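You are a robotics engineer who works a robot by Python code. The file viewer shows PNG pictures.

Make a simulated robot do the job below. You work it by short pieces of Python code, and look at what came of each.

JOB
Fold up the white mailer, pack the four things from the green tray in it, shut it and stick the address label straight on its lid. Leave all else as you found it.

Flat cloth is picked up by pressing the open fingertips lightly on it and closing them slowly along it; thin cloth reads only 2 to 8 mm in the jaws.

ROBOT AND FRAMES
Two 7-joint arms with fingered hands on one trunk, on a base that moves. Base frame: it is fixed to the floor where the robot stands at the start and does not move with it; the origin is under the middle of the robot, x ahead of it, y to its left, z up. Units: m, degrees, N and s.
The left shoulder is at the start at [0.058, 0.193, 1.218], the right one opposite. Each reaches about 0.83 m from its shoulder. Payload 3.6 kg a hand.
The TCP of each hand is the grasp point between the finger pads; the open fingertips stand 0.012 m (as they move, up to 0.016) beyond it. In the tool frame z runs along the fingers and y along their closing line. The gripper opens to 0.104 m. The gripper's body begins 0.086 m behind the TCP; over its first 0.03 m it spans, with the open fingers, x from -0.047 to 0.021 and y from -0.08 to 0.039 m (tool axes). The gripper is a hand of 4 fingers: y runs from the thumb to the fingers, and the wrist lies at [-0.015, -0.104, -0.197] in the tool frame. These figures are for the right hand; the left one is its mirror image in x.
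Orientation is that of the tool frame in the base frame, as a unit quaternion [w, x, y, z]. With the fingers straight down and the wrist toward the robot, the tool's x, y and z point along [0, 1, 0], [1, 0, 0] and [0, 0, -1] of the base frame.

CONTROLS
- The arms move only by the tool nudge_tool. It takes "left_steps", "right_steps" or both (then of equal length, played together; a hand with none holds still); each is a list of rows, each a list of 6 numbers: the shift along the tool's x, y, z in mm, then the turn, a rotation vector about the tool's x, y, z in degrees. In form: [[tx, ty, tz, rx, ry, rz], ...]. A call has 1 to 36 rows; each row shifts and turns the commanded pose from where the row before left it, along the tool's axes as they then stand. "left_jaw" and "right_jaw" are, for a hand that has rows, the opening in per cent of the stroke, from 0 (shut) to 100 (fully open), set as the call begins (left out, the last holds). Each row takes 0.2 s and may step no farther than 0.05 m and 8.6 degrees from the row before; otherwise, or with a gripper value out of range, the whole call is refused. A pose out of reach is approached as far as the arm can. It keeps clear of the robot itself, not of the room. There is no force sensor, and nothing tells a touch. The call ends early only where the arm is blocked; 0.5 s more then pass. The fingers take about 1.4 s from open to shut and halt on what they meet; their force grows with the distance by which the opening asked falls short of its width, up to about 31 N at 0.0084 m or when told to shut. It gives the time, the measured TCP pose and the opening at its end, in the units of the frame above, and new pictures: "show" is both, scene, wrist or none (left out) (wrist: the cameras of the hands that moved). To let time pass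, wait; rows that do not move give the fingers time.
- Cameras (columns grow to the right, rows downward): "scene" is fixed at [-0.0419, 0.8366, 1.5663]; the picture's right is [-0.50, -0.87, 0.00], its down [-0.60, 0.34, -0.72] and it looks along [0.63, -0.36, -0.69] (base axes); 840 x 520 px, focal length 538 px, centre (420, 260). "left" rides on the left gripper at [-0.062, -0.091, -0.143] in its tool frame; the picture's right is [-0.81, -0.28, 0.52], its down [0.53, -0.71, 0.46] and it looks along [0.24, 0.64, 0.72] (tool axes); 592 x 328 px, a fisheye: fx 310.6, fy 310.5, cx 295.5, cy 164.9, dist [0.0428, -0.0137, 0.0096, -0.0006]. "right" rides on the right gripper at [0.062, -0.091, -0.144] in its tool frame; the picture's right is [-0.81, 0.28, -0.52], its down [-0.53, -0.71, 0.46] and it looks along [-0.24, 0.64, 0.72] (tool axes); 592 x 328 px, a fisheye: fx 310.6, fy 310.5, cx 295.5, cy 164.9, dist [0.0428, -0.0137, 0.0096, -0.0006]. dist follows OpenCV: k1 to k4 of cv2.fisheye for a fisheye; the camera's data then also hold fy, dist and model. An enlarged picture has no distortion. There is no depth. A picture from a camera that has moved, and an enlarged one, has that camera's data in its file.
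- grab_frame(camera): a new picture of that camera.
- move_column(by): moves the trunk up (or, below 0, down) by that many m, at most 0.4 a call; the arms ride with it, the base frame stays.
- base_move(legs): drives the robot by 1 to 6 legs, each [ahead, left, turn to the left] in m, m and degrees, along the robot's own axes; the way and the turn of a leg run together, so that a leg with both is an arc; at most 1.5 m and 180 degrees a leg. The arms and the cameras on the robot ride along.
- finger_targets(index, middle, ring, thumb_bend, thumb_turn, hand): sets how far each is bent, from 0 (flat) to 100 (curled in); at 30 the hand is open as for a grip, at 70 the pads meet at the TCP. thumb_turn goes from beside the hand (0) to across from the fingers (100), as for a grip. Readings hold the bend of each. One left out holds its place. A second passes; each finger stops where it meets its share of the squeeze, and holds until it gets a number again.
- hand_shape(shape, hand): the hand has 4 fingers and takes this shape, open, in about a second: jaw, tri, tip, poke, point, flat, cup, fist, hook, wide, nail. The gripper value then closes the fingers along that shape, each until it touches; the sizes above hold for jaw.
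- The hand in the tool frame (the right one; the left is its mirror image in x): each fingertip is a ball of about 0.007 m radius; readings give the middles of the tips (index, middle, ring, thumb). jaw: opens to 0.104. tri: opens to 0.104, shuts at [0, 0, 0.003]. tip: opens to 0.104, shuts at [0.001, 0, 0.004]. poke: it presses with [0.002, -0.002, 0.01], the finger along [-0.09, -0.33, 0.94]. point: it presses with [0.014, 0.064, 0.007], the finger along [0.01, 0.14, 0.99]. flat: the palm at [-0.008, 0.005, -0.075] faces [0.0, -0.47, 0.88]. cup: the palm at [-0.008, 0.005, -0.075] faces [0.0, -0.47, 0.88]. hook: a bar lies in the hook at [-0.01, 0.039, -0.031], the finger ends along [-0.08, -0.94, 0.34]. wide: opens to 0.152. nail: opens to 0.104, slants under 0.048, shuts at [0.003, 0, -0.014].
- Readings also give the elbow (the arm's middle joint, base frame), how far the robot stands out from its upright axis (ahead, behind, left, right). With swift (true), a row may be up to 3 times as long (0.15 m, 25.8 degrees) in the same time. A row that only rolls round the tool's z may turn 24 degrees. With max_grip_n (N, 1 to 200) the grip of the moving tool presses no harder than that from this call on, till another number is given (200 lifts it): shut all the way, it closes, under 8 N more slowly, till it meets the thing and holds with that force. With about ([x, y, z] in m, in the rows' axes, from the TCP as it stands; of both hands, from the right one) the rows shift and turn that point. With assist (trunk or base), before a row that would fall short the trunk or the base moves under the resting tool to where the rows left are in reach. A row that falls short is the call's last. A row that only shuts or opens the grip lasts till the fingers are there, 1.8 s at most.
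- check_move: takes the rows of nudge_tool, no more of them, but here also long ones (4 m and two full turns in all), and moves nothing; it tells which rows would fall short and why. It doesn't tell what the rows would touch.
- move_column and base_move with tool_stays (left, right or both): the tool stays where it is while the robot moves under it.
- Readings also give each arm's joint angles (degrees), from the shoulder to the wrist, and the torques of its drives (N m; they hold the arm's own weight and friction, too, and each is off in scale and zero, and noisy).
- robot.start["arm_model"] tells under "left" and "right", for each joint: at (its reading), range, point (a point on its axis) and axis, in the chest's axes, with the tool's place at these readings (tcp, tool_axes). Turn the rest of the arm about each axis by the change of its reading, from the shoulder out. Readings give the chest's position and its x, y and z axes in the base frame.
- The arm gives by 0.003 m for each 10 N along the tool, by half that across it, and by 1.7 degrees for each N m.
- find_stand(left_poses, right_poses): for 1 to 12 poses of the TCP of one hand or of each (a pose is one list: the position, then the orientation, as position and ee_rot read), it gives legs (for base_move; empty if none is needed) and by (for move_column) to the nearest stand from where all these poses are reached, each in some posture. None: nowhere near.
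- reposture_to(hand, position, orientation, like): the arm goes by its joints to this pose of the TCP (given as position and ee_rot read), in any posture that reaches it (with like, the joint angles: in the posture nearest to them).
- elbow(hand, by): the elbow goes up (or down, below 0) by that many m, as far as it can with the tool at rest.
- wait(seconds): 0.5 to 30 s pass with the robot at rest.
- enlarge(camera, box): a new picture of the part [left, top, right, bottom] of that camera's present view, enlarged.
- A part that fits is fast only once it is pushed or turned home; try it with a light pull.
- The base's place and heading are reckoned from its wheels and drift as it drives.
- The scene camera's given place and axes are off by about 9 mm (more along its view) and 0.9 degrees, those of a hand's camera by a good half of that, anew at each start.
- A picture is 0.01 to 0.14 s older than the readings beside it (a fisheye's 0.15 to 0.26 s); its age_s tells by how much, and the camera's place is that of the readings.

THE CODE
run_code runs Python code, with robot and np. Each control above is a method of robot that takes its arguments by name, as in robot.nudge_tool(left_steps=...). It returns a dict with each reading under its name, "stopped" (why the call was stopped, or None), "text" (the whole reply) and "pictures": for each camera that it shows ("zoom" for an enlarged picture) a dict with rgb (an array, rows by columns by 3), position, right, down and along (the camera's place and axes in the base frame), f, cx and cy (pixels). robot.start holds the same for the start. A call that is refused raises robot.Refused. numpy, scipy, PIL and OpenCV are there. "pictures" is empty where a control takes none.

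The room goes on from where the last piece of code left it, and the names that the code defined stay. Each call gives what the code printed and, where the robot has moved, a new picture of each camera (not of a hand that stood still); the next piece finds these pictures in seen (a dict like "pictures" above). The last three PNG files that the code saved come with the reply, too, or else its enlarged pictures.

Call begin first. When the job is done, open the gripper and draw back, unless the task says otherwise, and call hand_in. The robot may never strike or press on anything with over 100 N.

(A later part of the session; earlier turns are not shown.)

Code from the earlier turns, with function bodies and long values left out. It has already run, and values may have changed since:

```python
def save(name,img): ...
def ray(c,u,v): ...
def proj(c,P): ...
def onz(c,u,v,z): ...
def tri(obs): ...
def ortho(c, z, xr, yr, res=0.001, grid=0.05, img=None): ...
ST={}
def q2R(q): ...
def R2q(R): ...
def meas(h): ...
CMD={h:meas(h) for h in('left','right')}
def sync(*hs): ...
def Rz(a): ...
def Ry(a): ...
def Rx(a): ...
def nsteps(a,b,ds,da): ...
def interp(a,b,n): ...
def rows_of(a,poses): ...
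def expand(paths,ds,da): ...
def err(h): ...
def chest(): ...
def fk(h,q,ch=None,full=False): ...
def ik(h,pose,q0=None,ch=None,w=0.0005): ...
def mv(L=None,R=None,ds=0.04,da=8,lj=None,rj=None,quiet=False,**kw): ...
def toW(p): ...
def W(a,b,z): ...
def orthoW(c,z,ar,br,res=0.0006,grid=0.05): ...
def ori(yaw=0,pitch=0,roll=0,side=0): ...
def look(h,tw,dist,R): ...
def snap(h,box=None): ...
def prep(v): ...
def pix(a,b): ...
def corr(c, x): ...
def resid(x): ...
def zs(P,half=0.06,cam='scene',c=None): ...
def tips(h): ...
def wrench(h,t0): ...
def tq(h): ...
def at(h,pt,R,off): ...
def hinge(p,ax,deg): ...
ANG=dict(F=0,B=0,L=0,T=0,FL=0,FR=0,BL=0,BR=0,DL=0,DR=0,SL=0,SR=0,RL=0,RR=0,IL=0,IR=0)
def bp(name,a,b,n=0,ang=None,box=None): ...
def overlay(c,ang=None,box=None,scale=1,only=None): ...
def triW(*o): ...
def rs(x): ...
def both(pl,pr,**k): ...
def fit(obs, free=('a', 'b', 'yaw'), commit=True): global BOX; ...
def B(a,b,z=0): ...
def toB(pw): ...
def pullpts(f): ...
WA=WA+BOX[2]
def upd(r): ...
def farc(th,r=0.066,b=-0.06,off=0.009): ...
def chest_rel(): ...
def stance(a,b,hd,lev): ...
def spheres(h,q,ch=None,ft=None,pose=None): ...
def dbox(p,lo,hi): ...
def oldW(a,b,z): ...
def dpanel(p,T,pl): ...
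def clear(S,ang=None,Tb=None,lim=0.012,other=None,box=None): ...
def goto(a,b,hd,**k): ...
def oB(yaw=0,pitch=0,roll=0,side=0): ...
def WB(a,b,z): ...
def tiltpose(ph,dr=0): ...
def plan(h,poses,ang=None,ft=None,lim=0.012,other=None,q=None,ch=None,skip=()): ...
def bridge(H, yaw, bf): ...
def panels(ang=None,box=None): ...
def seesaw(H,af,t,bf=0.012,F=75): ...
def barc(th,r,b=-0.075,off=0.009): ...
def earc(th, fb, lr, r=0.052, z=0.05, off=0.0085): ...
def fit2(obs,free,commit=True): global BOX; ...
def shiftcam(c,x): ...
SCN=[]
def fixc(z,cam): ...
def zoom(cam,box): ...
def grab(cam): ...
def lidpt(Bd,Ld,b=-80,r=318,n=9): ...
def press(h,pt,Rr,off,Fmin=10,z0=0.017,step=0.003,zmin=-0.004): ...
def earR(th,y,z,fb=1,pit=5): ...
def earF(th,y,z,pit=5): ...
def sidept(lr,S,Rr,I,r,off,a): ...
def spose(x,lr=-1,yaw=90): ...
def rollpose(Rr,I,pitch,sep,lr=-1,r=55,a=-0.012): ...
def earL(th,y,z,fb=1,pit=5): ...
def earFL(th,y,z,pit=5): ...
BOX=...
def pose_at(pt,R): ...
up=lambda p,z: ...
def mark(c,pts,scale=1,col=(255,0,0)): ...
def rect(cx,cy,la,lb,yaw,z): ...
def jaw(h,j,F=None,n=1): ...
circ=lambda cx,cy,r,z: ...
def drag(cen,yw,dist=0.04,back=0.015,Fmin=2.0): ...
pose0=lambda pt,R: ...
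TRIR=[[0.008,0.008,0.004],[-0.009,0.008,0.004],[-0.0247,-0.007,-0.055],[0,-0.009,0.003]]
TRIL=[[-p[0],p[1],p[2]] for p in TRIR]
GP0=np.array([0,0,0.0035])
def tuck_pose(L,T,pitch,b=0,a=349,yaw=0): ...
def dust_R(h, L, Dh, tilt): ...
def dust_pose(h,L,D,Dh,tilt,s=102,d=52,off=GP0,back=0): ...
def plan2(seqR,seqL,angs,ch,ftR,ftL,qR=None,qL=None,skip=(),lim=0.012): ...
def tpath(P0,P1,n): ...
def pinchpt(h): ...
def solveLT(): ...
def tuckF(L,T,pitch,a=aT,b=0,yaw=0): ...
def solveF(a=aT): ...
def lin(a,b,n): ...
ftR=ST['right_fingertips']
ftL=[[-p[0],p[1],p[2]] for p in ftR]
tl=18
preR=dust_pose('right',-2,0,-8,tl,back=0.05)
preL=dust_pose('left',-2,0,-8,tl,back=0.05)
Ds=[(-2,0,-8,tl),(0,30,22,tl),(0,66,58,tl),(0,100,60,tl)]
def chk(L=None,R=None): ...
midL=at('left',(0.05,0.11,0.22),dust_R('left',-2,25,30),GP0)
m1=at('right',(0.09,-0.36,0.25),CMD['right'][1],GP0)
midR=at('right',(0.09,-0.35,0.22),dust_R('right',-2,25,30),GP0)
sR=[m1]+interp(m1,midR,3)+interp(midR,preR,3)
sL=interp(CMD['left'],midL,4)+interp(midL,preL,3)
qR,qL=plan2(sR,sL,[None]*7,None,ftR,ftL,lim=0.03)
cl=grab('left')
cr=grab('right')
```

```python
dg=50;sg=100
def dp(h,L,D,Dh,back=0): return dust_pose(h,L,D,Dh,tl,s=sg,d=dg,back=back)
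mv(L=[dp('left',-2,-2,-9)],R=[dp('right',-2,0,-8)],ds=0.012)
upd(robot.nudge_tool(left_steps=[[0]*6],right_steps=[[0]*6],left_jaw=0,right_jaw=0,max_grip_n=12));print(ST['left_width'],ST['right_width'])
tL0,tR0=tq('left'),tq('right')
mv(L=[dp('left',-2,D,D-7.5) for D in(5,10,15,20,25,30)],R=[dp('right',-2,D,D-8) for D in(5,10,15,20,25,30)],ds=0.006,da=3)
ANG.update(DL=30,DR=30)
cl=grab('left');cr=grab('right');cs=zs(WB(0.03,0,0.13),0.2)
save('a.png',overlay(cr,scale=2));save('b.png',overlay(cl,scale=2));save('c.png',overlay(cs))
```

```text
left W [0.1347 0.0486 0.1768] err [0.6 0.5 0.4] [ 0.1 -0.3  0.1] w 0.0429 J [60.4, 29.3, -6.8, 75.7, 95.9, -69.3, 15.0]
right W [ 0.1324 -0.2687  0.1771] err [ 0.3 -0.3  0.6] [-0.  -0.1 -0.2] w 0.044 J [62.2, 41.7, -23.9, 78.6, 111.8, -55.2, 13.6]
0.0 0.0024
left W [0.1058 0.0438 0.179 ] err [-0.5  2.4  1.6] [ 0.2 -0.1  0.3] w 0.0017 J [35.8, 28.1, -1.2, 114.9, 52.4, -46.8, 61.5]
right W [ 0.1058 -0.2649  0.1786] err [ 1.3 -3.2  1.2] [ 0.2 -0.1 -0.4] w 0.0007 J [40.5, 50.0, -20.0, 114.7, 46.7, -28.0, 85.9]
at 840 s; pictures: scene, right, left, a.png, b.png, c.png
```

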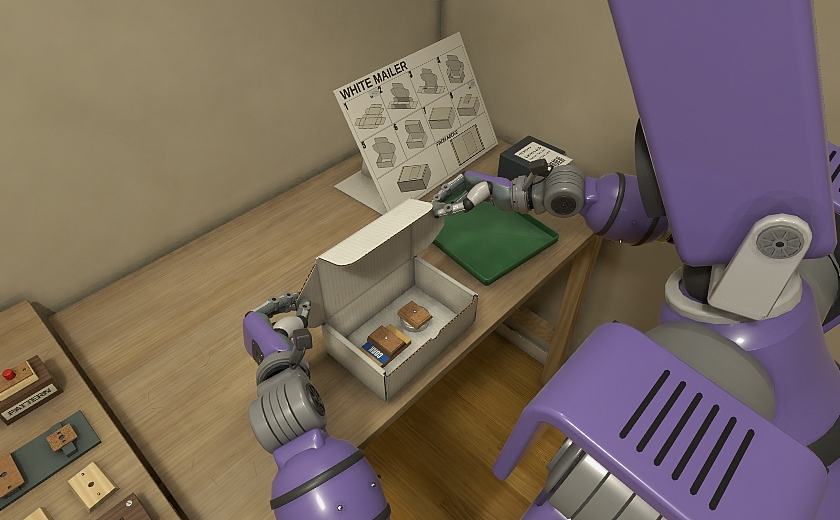

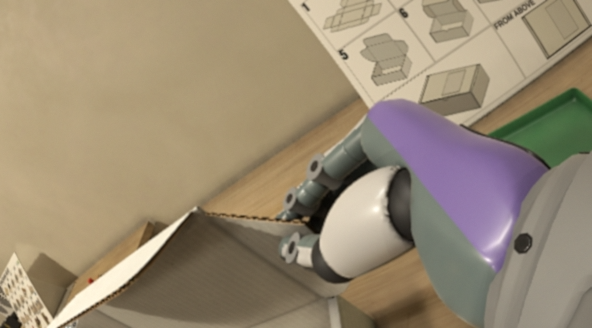

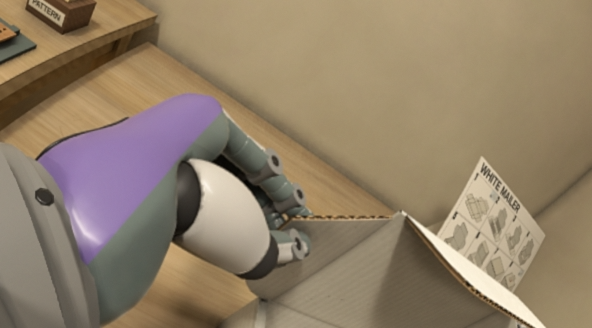

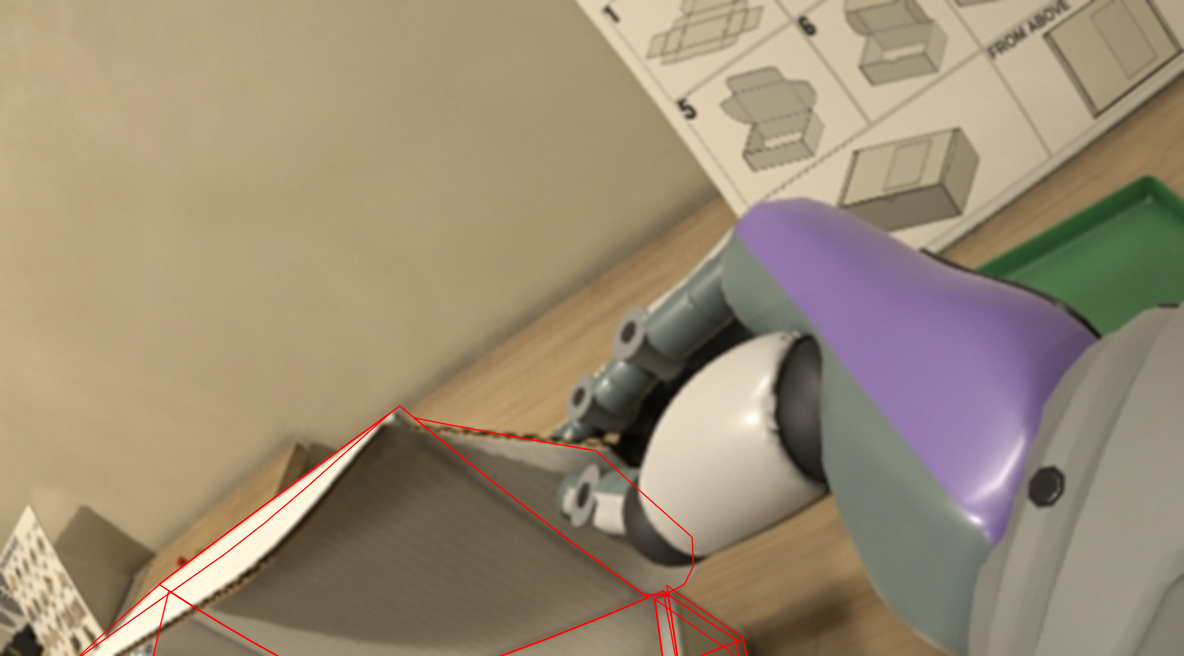

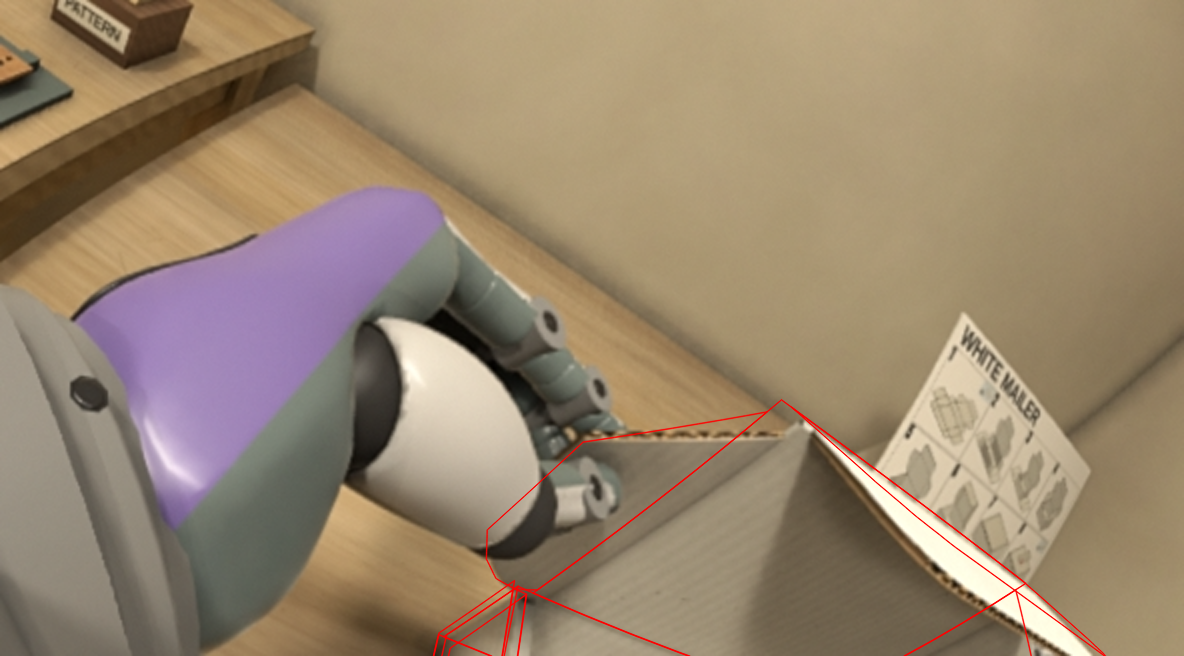

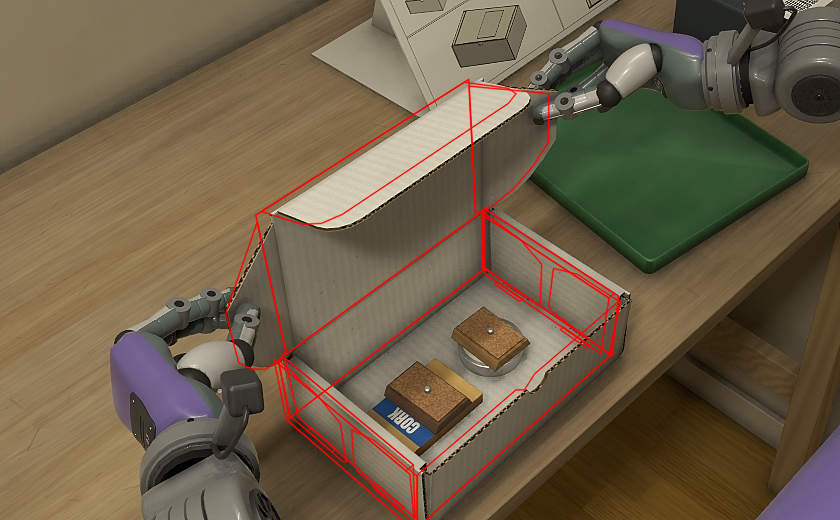

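```python
Dl=(36,42,48,54,60,66)
chk(L=[dp('left',-2,D,D-7.5) for D in Dl],R=[dp('right',-2,D,D-8) for D in Dl])
mv(L=[dp('left',-2,D,D-7.5) for D in Dl],R=[dp('right',-2,D,D-8) for D in Dl],ds=0.006,da=3)
ANG.update(DL=64,DR=64)
cl=grab('left');cr=grab('right');cs=zs(WB(0.03,0,0.13),0.2)
save('a.png',overlay(cr,scale=2));save('b.png',overlay(cl,scale=2));save('c.png',overlay(cs))
```

```text
every row is in reach
left fingertips at the last pose, as now bent (base frame): [[0.52, 0.695, 0.965], [0.514, 0.696, 0.949], [0.443, 0.703, 0.957], [0.512, 0.683, 0.958]]
right fingertips at the last pose, as now bent (base frame): [[0.597, 0.453, 0.964], [0.594, 0.448, 0.947], [0.541, 0.4, 0.956], [0.584, 0.458, 0.956]]
left W [0.0834 0.0173 0.1795] err [0.1 0.2 1.3] [-0.  -0.3  0.3] w 0.0014 J [26.9, 0.7, -12.4, 130.9, -21.9, -58.4, 96.7]
right W [ 0.0839 -0.2384  0.1787] err [ 1.  -1.   0.5] [ 0.3 -0.2 -0.2] w 0.0003 J [29.3, 11.3, -17.7, 131.3, -22.6, -62.4, 108.3]
at 843 s; pictures: scene, right, left, a.png, b.png, c.png
```

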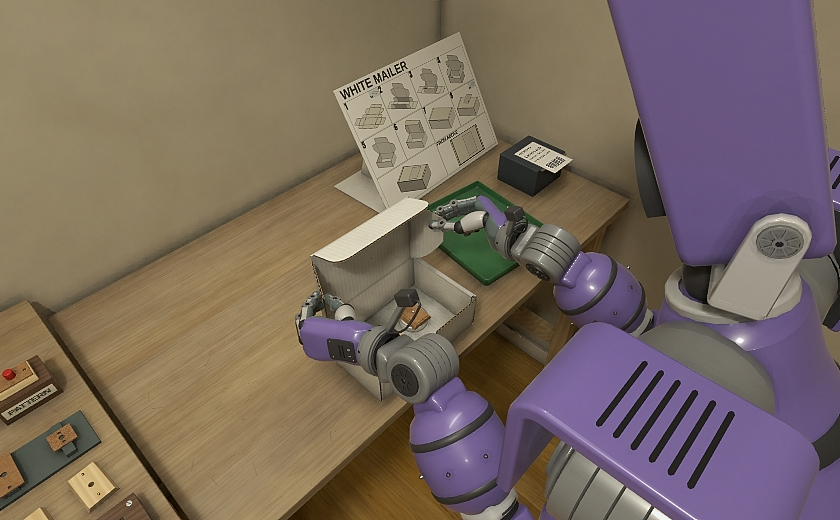

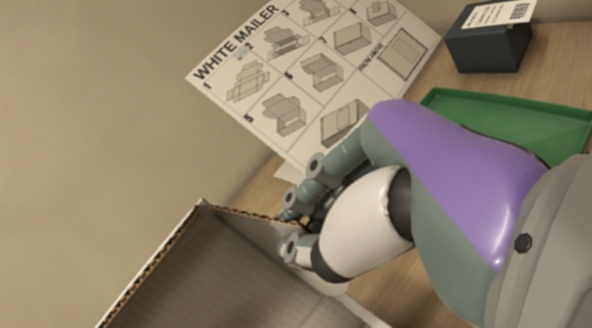

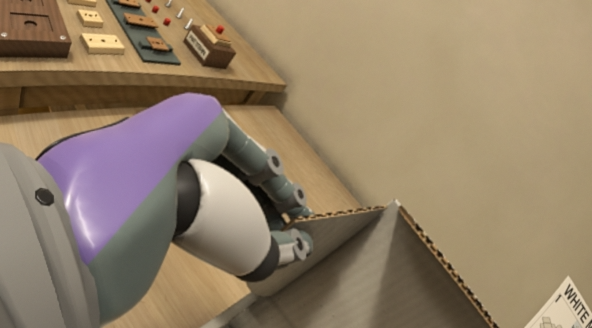

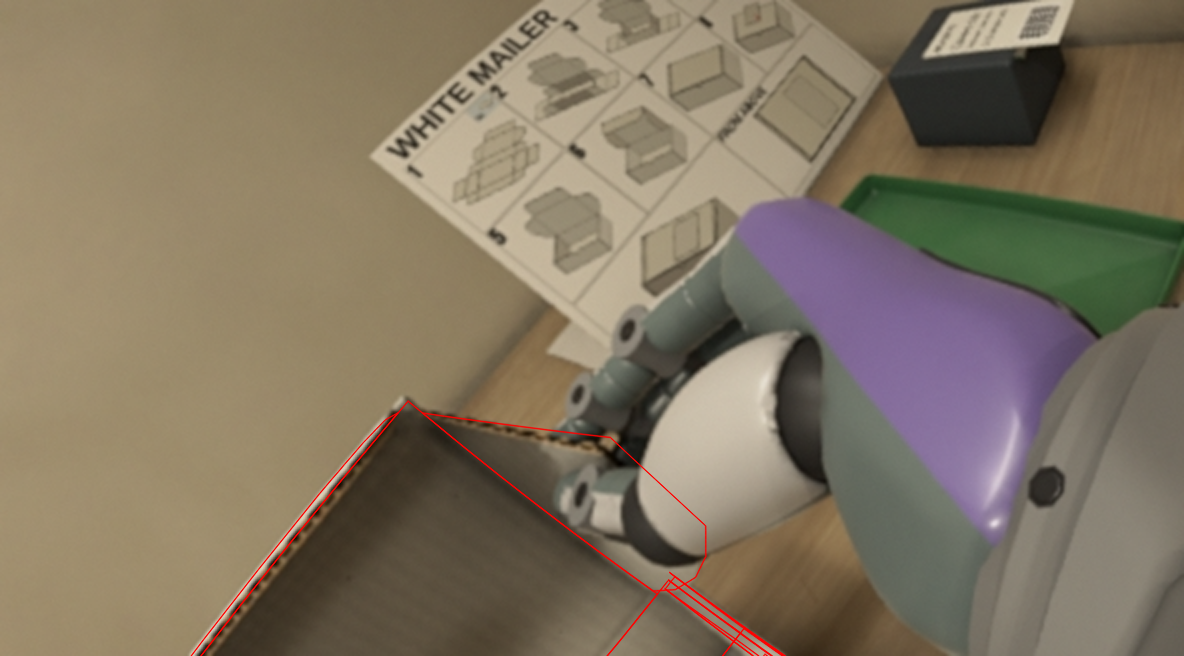

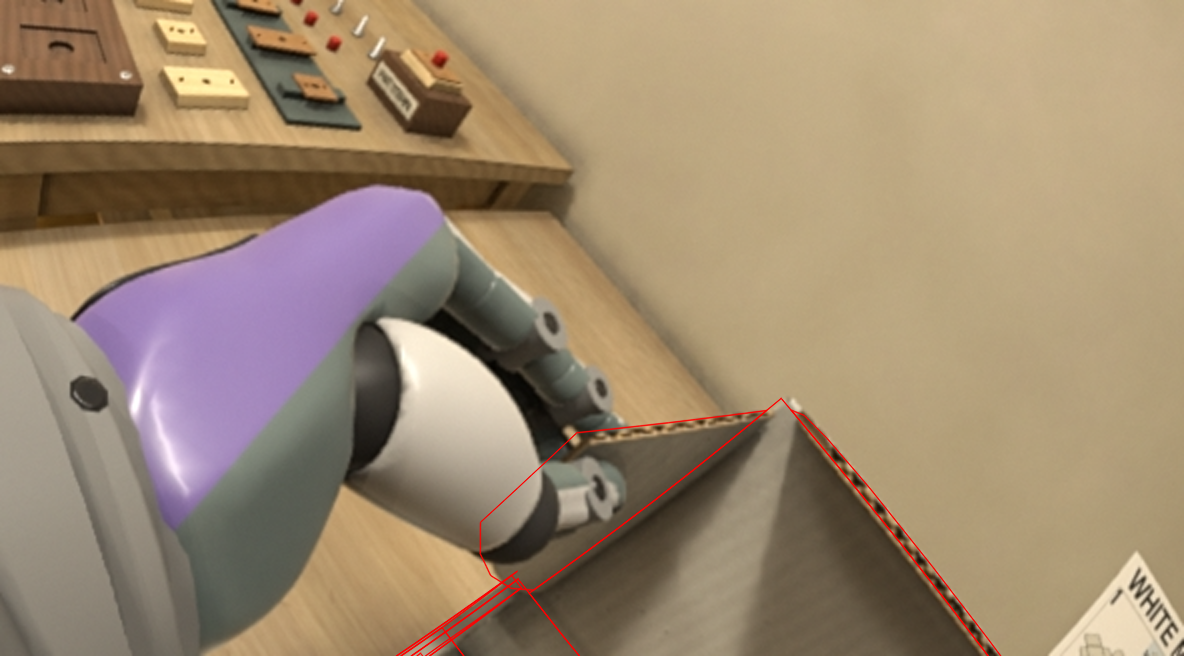

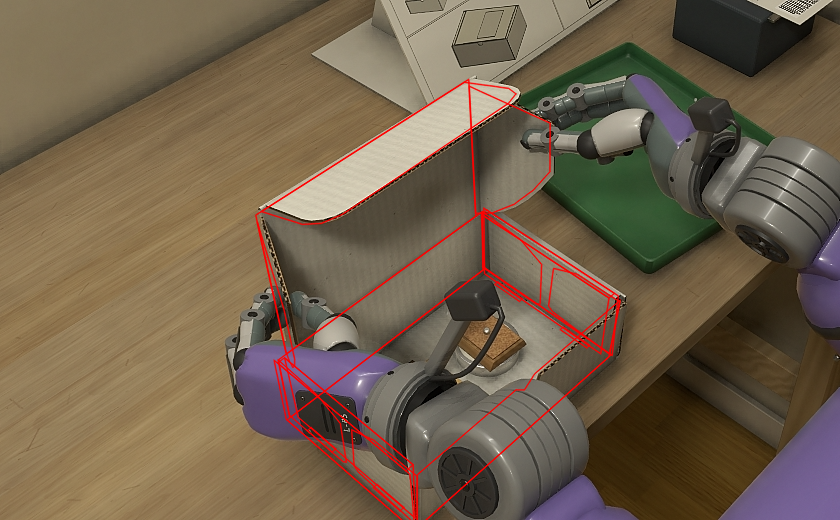

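```python
BOX[1]=-0.112;BOX[0]=0.053;ANG['L']=-3
upd(robot.nudge_tool(left_steps=[[0]*6],right_steps=[[0]*6],left_jaw=17,right_jaw=17,max_grip_n=200));print(ST['left_width'],ST['right_width'])
FCs={h:np.array(ST[h+'_fingertips'])[:2].mean(0) for h in('left','right')};print(FCs)
def df(h,L,D,Dh,d=50,s=sg,t_=None):
    n='DR' if h=='right' else 'DL';s_=-1 if h=='right' else 1
    return at(h,bp(n,147.5+s,s_*(105+d),-7.3,{'L':L,n:D}),dust_R(h,L,Dh,tl if t_ is None else t_),FCs[h])
Dl=((64,58),(72,60),(80,62),(88,63))
plan2([df('right',-3,*d) for d in Dl+((102,64),)],[df('left',-3,*d) for d in Dl+((102,64),)],[{'DL':d[0],'DR':d[0]} for d in Dl+((102,64),)],None,ST['right_fingertips'],ST['left_fingertips'],lim=0.02)
chk(L=[df('left',-3,*d) for d in Dl+((102,64),)],R=[df('right',-3,*d) for d in Dl+((102,64),)])
mv(L=[df('left',-3,*d) for d in Dl],R=[df('right',-3,*d) for d in Dl],ds=0.004,da=3)
ANG.update(DL=88,DR=88)
cl=grab('left');cr=grab('right');cs=zs(WB(0.03,0,0.13),0.2)
save('a.png',overlay(cr,scale=2));save('b.png',overlay(cl,scale=2));save('c.png',overlay(cs))
```

```text
0.0203 0.0227
{'left': array([-0.0002,  0.02  ,  0.004 ]), 'right': array([0.0005, 0.02  , 0.0044])}
  r 0 [29, 11, -19, 133, -23, -65, 107]  {'idxtip-DR': -2, 'midtip-DR': 0, 'mid-DR': 3, 'idx-DR': 6}
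  l 0 [27, 0, -14, 132, -22, -61, 96]  {'idxtip-DL': -1, 'midtip-DL': -1, 'mid-DL': 3, 'idx-DL': 7}
  r 1 [29, 8, -21, 133, -28, -66, 108]  {'idxtip-DR': -2, 'midtip-DR': 0, 'mid-DR': 5, 'idx-DR': 7}
  l 1 [26, -3, -16, 132, -27, -61, 97]  {'idxtip-DL': -2, 'midtip-DL': 0, 'mid-DL': 4, 'idx-DL': 8}
  r 2 [29, 5, -22, 132, -33, -67, 109]  {'idxtip-DR': -2, 'midtip-DR': 0, 'mid-DR': 7, 'idx-DR': 8, 'thumbtip-DR': 19}
  l 2 [25, -6, -17, 132, -33, -61, 98]  {'idxtip-DL': -2, 'midtip-DL': 0, 'mid-DL': 6, 'idx-DL': 9, 'thumbtip-DL': 19}
  r 3 [29, 4, -24, 132, -36, -68, 109]  {'idxtip-DR': -2, 'midtip-DR': 0, 'mid-DR': 9, 'idx-DR': 9, 'thumbtip-DR': 17}
  l 3 [25, -7, -19, 131, -36, -61, 99]  {'idxtip-DL': -2, 'midtip-DL': 0, 'mid-DL': 8, 'idx-DL': 10, 'thumbtip-DL': 17}
  r 4 [29, 1, -26, 130, -39, -68, 110]  {'idxtip-DR': -3, 'midtip-DR': 1, 'idx-DR': 11, 'mid-DR': 12, 'thumbtip-DR': 14}
  l 4 [25, -10, -21, 130, -40, -61, 100]  {'idxtip-DL': -3, 'midtip-DL': 1, 'mid-DL': 12, 'idx-DL': 12, 'thumbtip-DL': 14}
every row is in reach
left fingertips at the last pose, as now bent (base frame): [[0.522, 0.66, 0.967], [0.516, 0.661, 0.95], [0.452, 0.647, 0.956], [0.513, 0.629, 0.96]]
right fingertips at the last pose, as now bent (base frame): [[0.58, 0.477, 0.966], [0.576, 0.473, 0.949], [0.516, 0.447, 0.955], [0.555, 0.498, 0.959]]
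left W [ 0.0712 -0.0156  0.1805] err [ 1.5 -1.1  0.9] [-0.2 -0.2  0.4] w 0.017 J [32.1, 8.4, -28.8, 130.7, -36.2, -71.9, 115.6]
right W [ 0.0695 -0.2106  0.1804] err [-0.2 -0.4  0.9] [ 0.2 -0.  -0.4] w 0.0185 J [34.0, 13.4, -30.9, 131.6, -34.9, -75.2, 119.8]
at 847 s; pictures: scene, right, left, a.png, b.png, c.png
```

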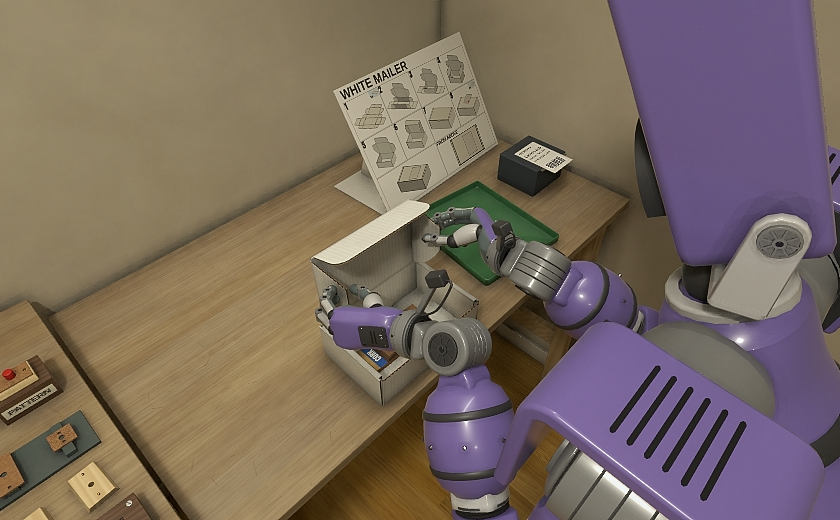

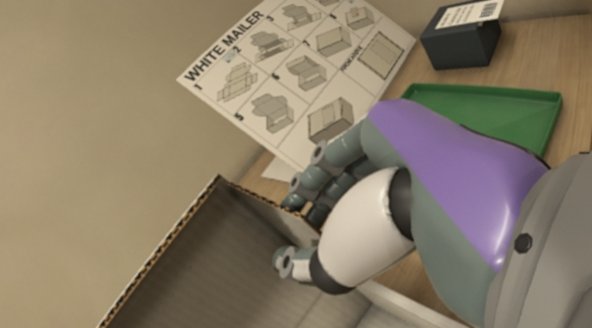

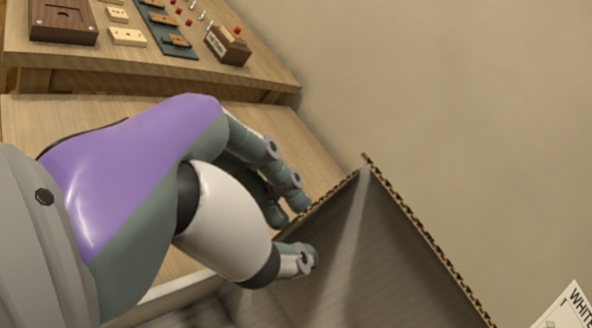

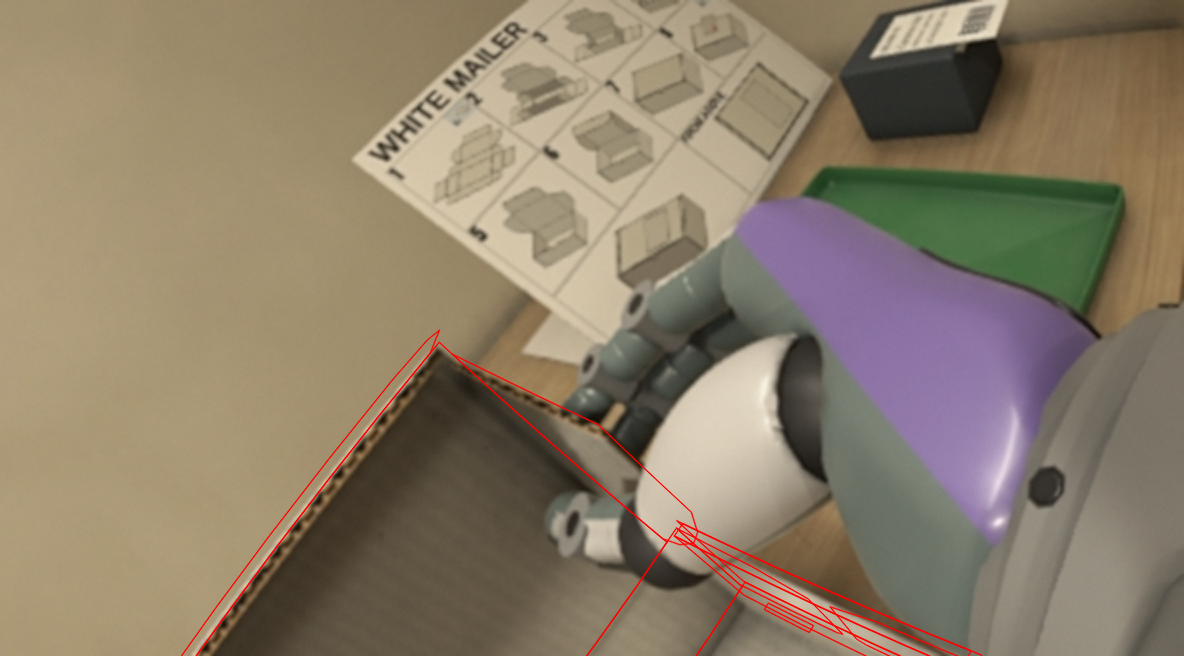

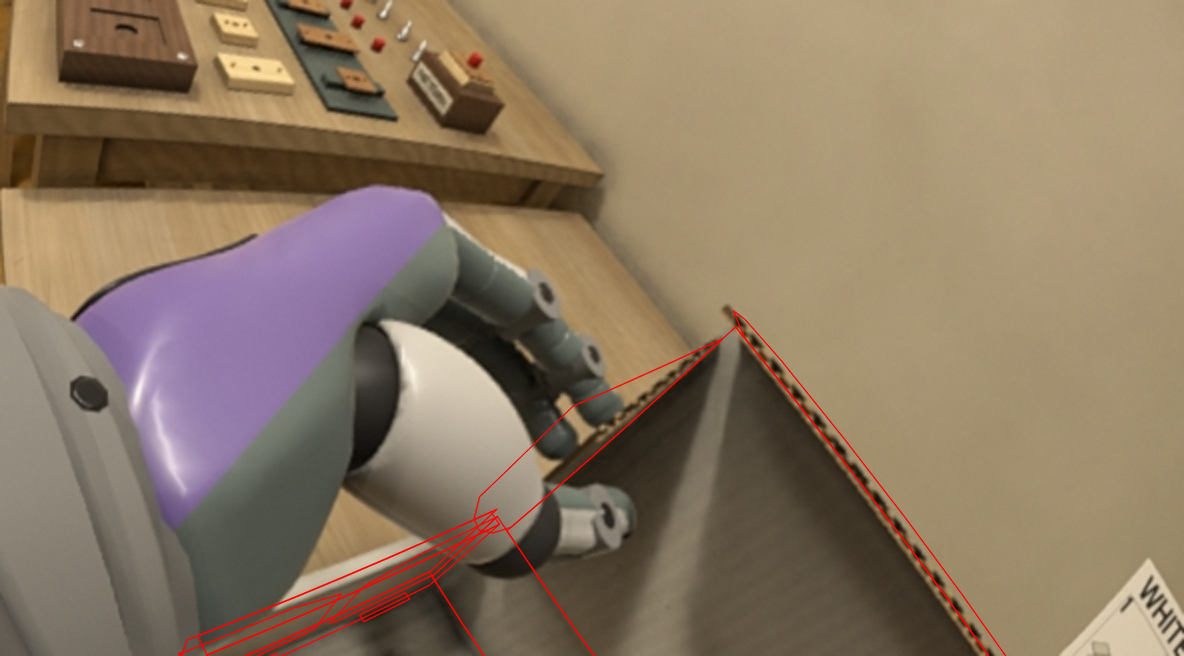

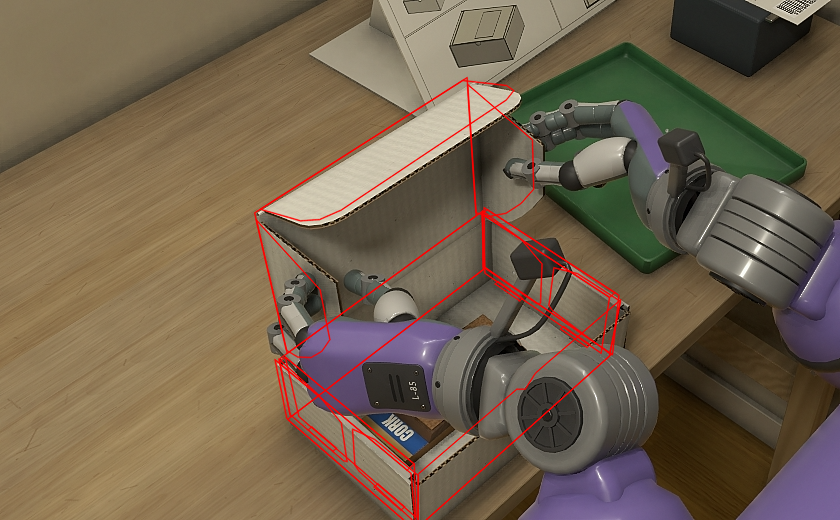

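```python
cs2=zs(WB(-0.02,0,0.07),0.14);save('c.png',cs2['rgb'])
print(tips('right'),tips('left'),SCN)
zr=zoom('right',[80,120,400,328]);zl=zoom('left',[180,120,500,328])
save('a.png',zr['rgb']);save('b.png',zl['rgb'])
```

```text
[[ 0.0828 -0.2214  0.1869]
 [ 0.0774 -0.2246  0.1696]
 [ 0.0115 -0.2309  0.1762]
 [ 0.0643 -0.194   0.1801]] [[ 0.085  -0.0036  0.1864]
 [ 0.0788 -0.0028  0.1718]
 [ 0.014   0.0059  0.1767]
 [ 0.0657 -0.0315  0.1804]] [array([0.8577, 0.0593, 0.1033])]
at 847 s; pictures: c.png, a.png, b.png
```

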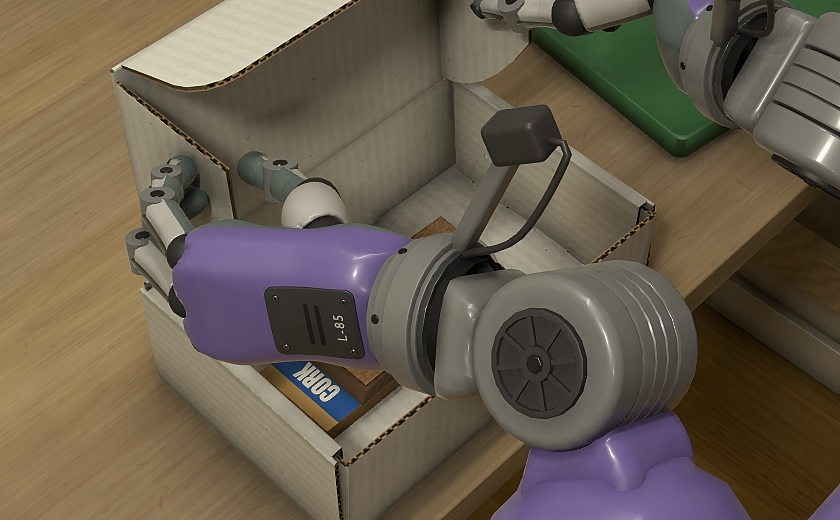

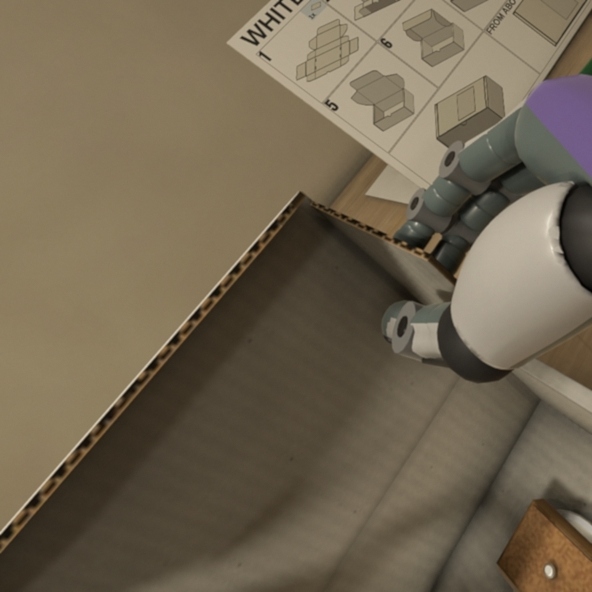

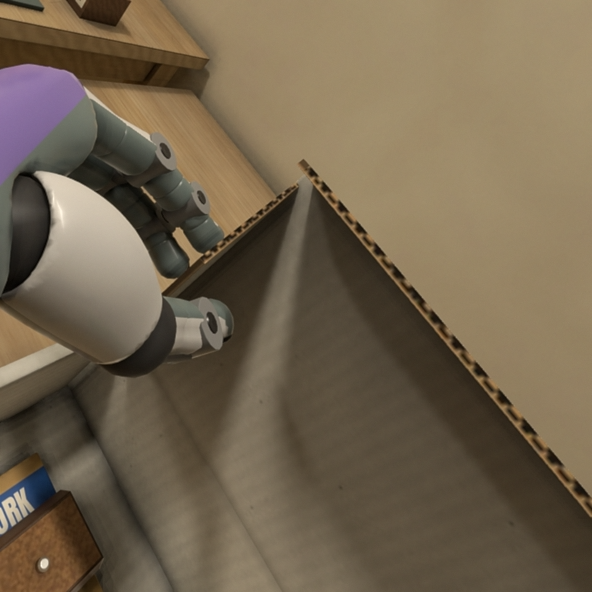

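```python
obs=[(cs2,'F',-149.5,113,343,463),(cs2,'F',-149.5,-113,652,214),(cs2,'SL',75,191,142,291),(cs2,'base',74,116,159,372),(cs2,'B',147.5,-108,451,82),(cs2,'L',292.5,105,113,70),(cs2,'DL',263,171,227,170),(cs2,'DR',213,-171,530,45),
(zr,'base',73,-108,540,401),(zl,'base',73,108,71,388),(zr,'DR',263,-171,428,254),(zr,'DR',286,-105,318,206),(zl,'DL',286,105,296,186)]
fit2(obs,('a','b','yaw','L','DL','DR'))
ANG['T']=72
save('c.png',overlay(shiftcam(cs2,SCN[-1])));save('a.png',overlay(zr));save('b.png',overlay(zl))
for h,n in(('right','DR'),('left','DL')):
    T=panels()[n][0];print(h,[np.round(T[:3,:3].T@(p-T[:3,3])*1000,1) for p in tips(h)[[0,1,3]]])
```

```text
fit [2.6324 0.8304 0.522 ] {'a': 47.3, 'b': -108.2, 'yaw': -1.8, 'L': -3.6, 'DL': 100.6, 'DR': 86.6} res [0.6 1.7 3.7 2.8 1.3 2.1 1.  0.5 4.7 5.4 2.4 6.9 3.1]
right [array([ 256.4, -147.3,   -4.5]), array([ 238.9, -151.6,   -7.6]), array([ 248.5, -164.5,   23.4])]
left [array([255.7, 150.4,  -9.2]), array([240.8, 155.6, -10.8]), array([248.6, 173.4,  15.4])]
at 847 s; pictures: c.png, a.png, b.png
```

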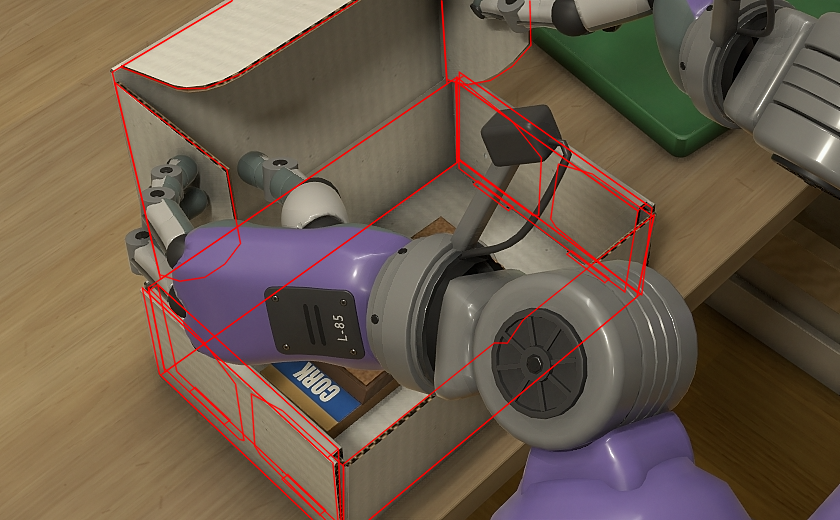

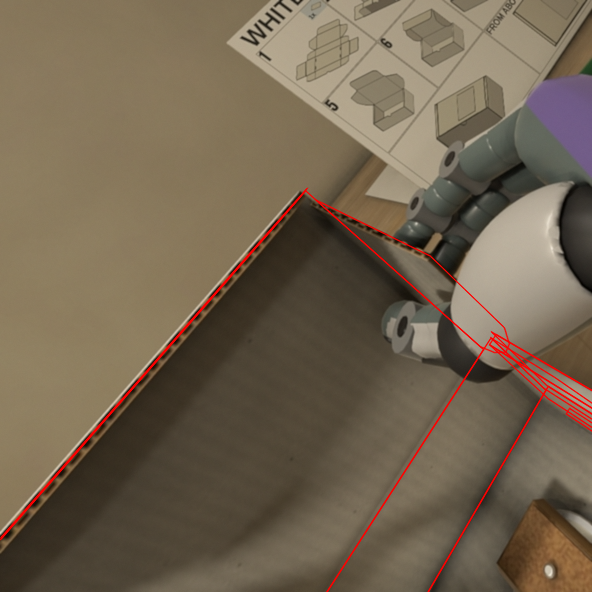

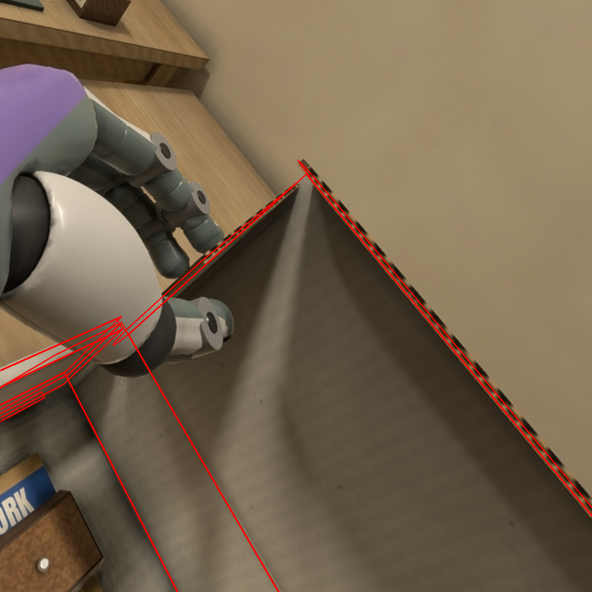

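```python
p,R_=CMD['right']
mv(R=[(p+Rz(WA)@np.array([0,0.006,0]),R_)],ds=0.003)
cs2=zs(WB(-0.02,0,0.07),0.14);ANG['DR']=94
zr=zoom('right',[80,120,400,328]);zl=zoom('left',[180,120,500,328])
save('c.png',overlay(shiftcam(cs2,SCN[-1])));save('a.png',overlay(zr));save('b.png',overlay(zl))
IDX={h:np.array(ST[h+'_fingertips'])[0] for h in('left','right')}
P0={h:toB(toW(CMD[h][0]+CMD[h][1]@IDX[h])) for h in IDX};R0={h:CMD[h][1] for h in IDX};L0=ANG['L']
HG=np.array([0.074,0,0.0748])
def low(h,L,k=0.2,da=0):
    dL=L-L0;p=HG+Ry(-dL)@(P0[h]-HG)+[da,0,0]
    Rb=Rz(WA+BOX[2]);return at(h,B(*p),Rb@Ry(-dL*k)@Rb.T@R0[h],IDX[h])
print(P0,[toB(toW(low('right',L)[0])) for L in(20,52)])
Ls=(10,25,40,48,53)
for k in (0.0,0.15):
    plan2([low('right',L,k) for L in Ls],[low('left',L,k) for L in Ls],[{'L':L} for L in Ls],None,ST['right_fingertips'],ST['left_fingertips'],lim=0.012,skip=('-DR','-DL'))
    chk(L=[low('left',L,k) for L in Ls],R=[low('right',L,k) for L in Ls])
```

```text
right W [ 0.0684 -0.2052  0.18  ] err [-0.9 -1.3  0.5] [ 0.2 -0.  -0.4] w 0.019 J [34.2, 12.6, -31.8, 131.3, -35.9, -75.6, 119.9]
{'left': array([0.0334, 0.1071, 0.1855]), 'right': array([ 0.0391, -0.1056,  0.186 ])} [array([-0.0156, -0.0953,  0.1552]), array([-0.0497, -0.0953,  0.0999])]
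  r 0 [29, 14, -33, 134, -39, -74, 122]  {}
  l 0 [27, 10, -30, 134, -39, -70, 117]  {}
  r 1 [24, 16, -35, 135, -43, -72, 125]  {}
  l 1 [21, 12, -31, 135, -43, -67, 121]  {}
  r 2 [19, 17, -36, 134, -48, -68, 130]  {'thumb-T': 4}
  l 2 [15, 13, -32, 134, -47, -63, 126]  {'thumb-T': 8}
  r 3 [17, 18, -37, 133, -51, -66, 133]  {'thumb-T': -3}
  l 3 [13, 14, -32, 132, -50, -60, 129]  {'thumb-T': 0, 'midtip-IL': 12, 'midtip-RL': 12}
  r 4 [15, 18, -37, 132, -52, -65, 135]  {'thumb-T': -6, 'midtip-RR': 4, 'midtip-IR': 4, 'midtip-SR': 6, 'midtip-FR': 7, 'mid-SR': 9, 'mid-RR': 9}
  l 4 [12, 14, -32, 131, -51, -59, 131]  {'thumb-T': -4, 'midtip-RL': 2, 'midtip-IL': 2, 'midtip-SL': 5, 'midtip-FL': 5, 'mid-RL': 6, 'mid-SL': 6}
every row is in reach
left fingertips at the last pose, as now bent (base frame): [[0.448, 0.652, 0.883], [0.442, 0.651, 0.867], [0.378, 0.639, 0.872], [0.439, 0.621, 0.876]]
right fingertips at the last pose, as now bent (base frame): [[0.509, 0.45, 0.887], [0.504, 0.446, 0.87], [0.444, 0.42, 0.876], [0.483, 0.471, 0.88]]
  r 0 [28, 15, -34, 133, -41, -72, 124]  {}
  l 0 [26, 11, -30, 133, -41, -67, 120]  {}
  r 1 [22, 16, -35, 133, -49, -67, 130]  {}
  l 1 [19, 12, -31, 133, -48, -61, 127]  {}
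  r 2 [16, 18, -36, 131, -57, -61, 139]  {'thumb-T': 11}
  l 2 [13, 13, -31, 130, -57, -54, 136]  {}
  r 3 [14, 18, -37, 128, -62, -58, 144]  {'thumb-T': 4}
  l 3 [10, 14, -31, 127, -62, -51, 142]  {'thumb-T': 8, 'midtip-IL': 11, 'midtip-RL': 11}
  r 4 [13, 18, -37, 126, -65, -57, 148]  {'thumb-T': -1, 'midtip-RR': 4, 'midtip-IR': 4, 'midtip-SR': 6, 'midtip-FR': 6, 'mid-SR': 7, 'mid-RR': 7}
  l 4 [9, 14, -31, 125, -65, -49, 145]  {'midtip-RL': 1, 'midtip-IL': 1, 'mid-SL': 3, 'mid-RL': 3, 'thumb-T': 4, 'midtip-SL': 4, 'midtip-FL': 4}
every row is in reach
left fingertips at the last pose, as now bent (base frame): [[0.448, 0.652, 0.883], [0.444, 0.652, 0.867], [0.38, 0.64, 0.862], [0.44, 0.621, 0.873]]
right fingertips at the last pose, as now bent (base frame): [[0.509, 0.45, 0.887], [0.506, 0.447, 0.869], [0.447, 0.42, 0.866], [0.484, 0.471, 0.877]]
at 848 s; pictures: scene, right, c.png, a.png, b.png
```

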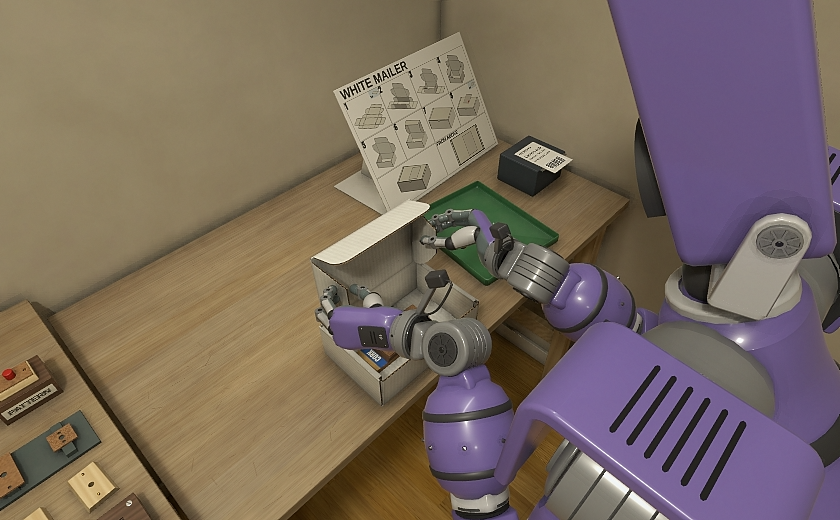

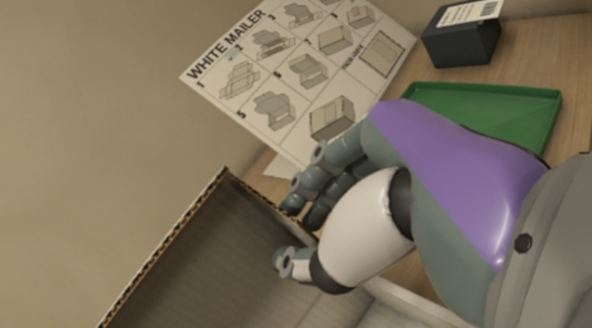

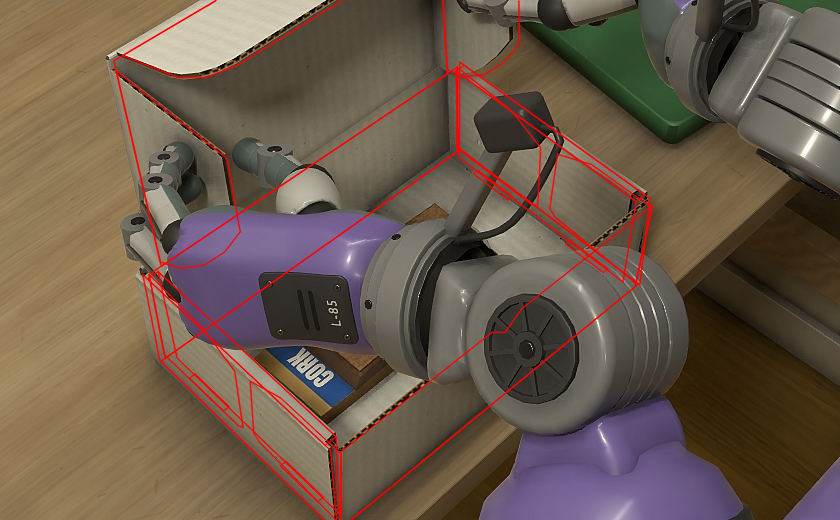

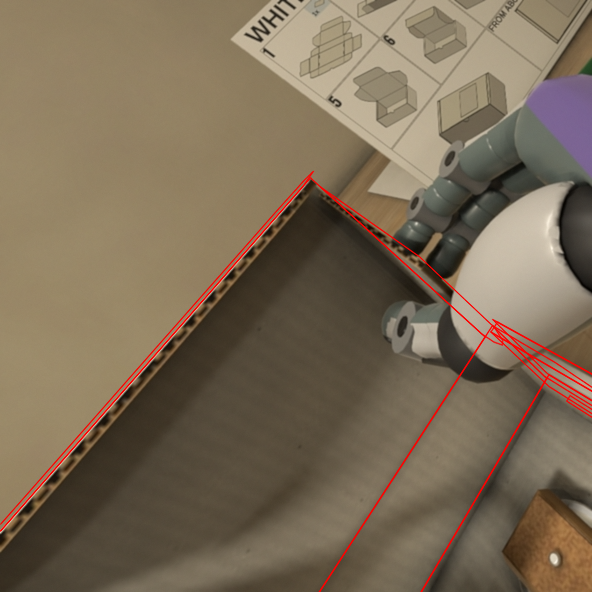

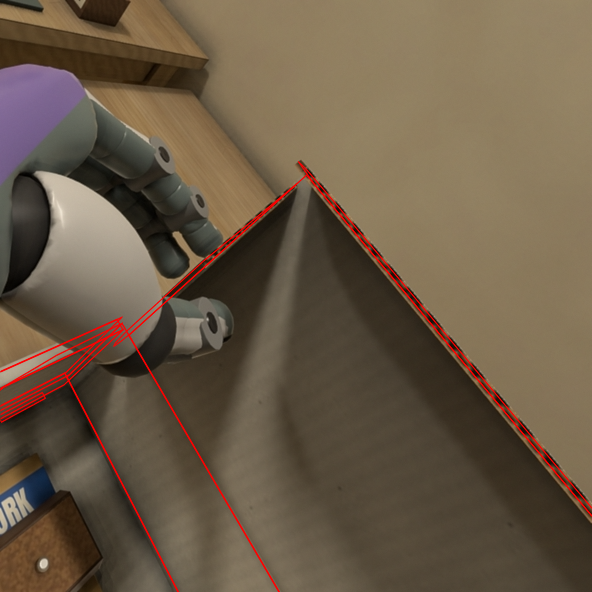

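```python
ANG['DR']=95
def golow(La,Lb,k=0.2):
    Ls=np.linspace(La,Lb,int(abs(Lb-La)/2.5)+2)[1:]
    mv(L=[low('left',L,k,0.004*(L-L0)/55) for L in Ls],R=[low('right',L,k,0.004*(L-L0)/55) for L in Ls],ds=0.006,da=3);ANG['L']=Lb
def views(half=0.17,cen=(0,0,0.1)):
    global cs2,cr,cl
    cs2=shiftcam(zs(WB(*cen),half),SCN[-1]);cr=grab('right');cl=grab('left')
    save('c.png',overlay(cs2));save('a.png',overlay(cr,scale=2));save('b.png',overlay(cl,scale=2))
golow(L0,20);views()
```

```text
left W [ 0.0321 -0.0145  0.1536] err [ 1.1 -1.4  0.6] [ 0.  -0.4 -0.1] w 0.0165 J [22.2, 13.9, -32.4, 132.2, -47.2, -63.3, 127.9]
right W [ 0.0294 -0.2034  0.1547] err [-0.9 -0.7 -0.5] [-0.   0.3 -0.2] w 0.0189 J [23.8, 15.7, -34.9, 132.9, -47.4, -67.3, 129.1]
at 851 s; pictures: scene, right, left, c.png, a.png, b.png
```

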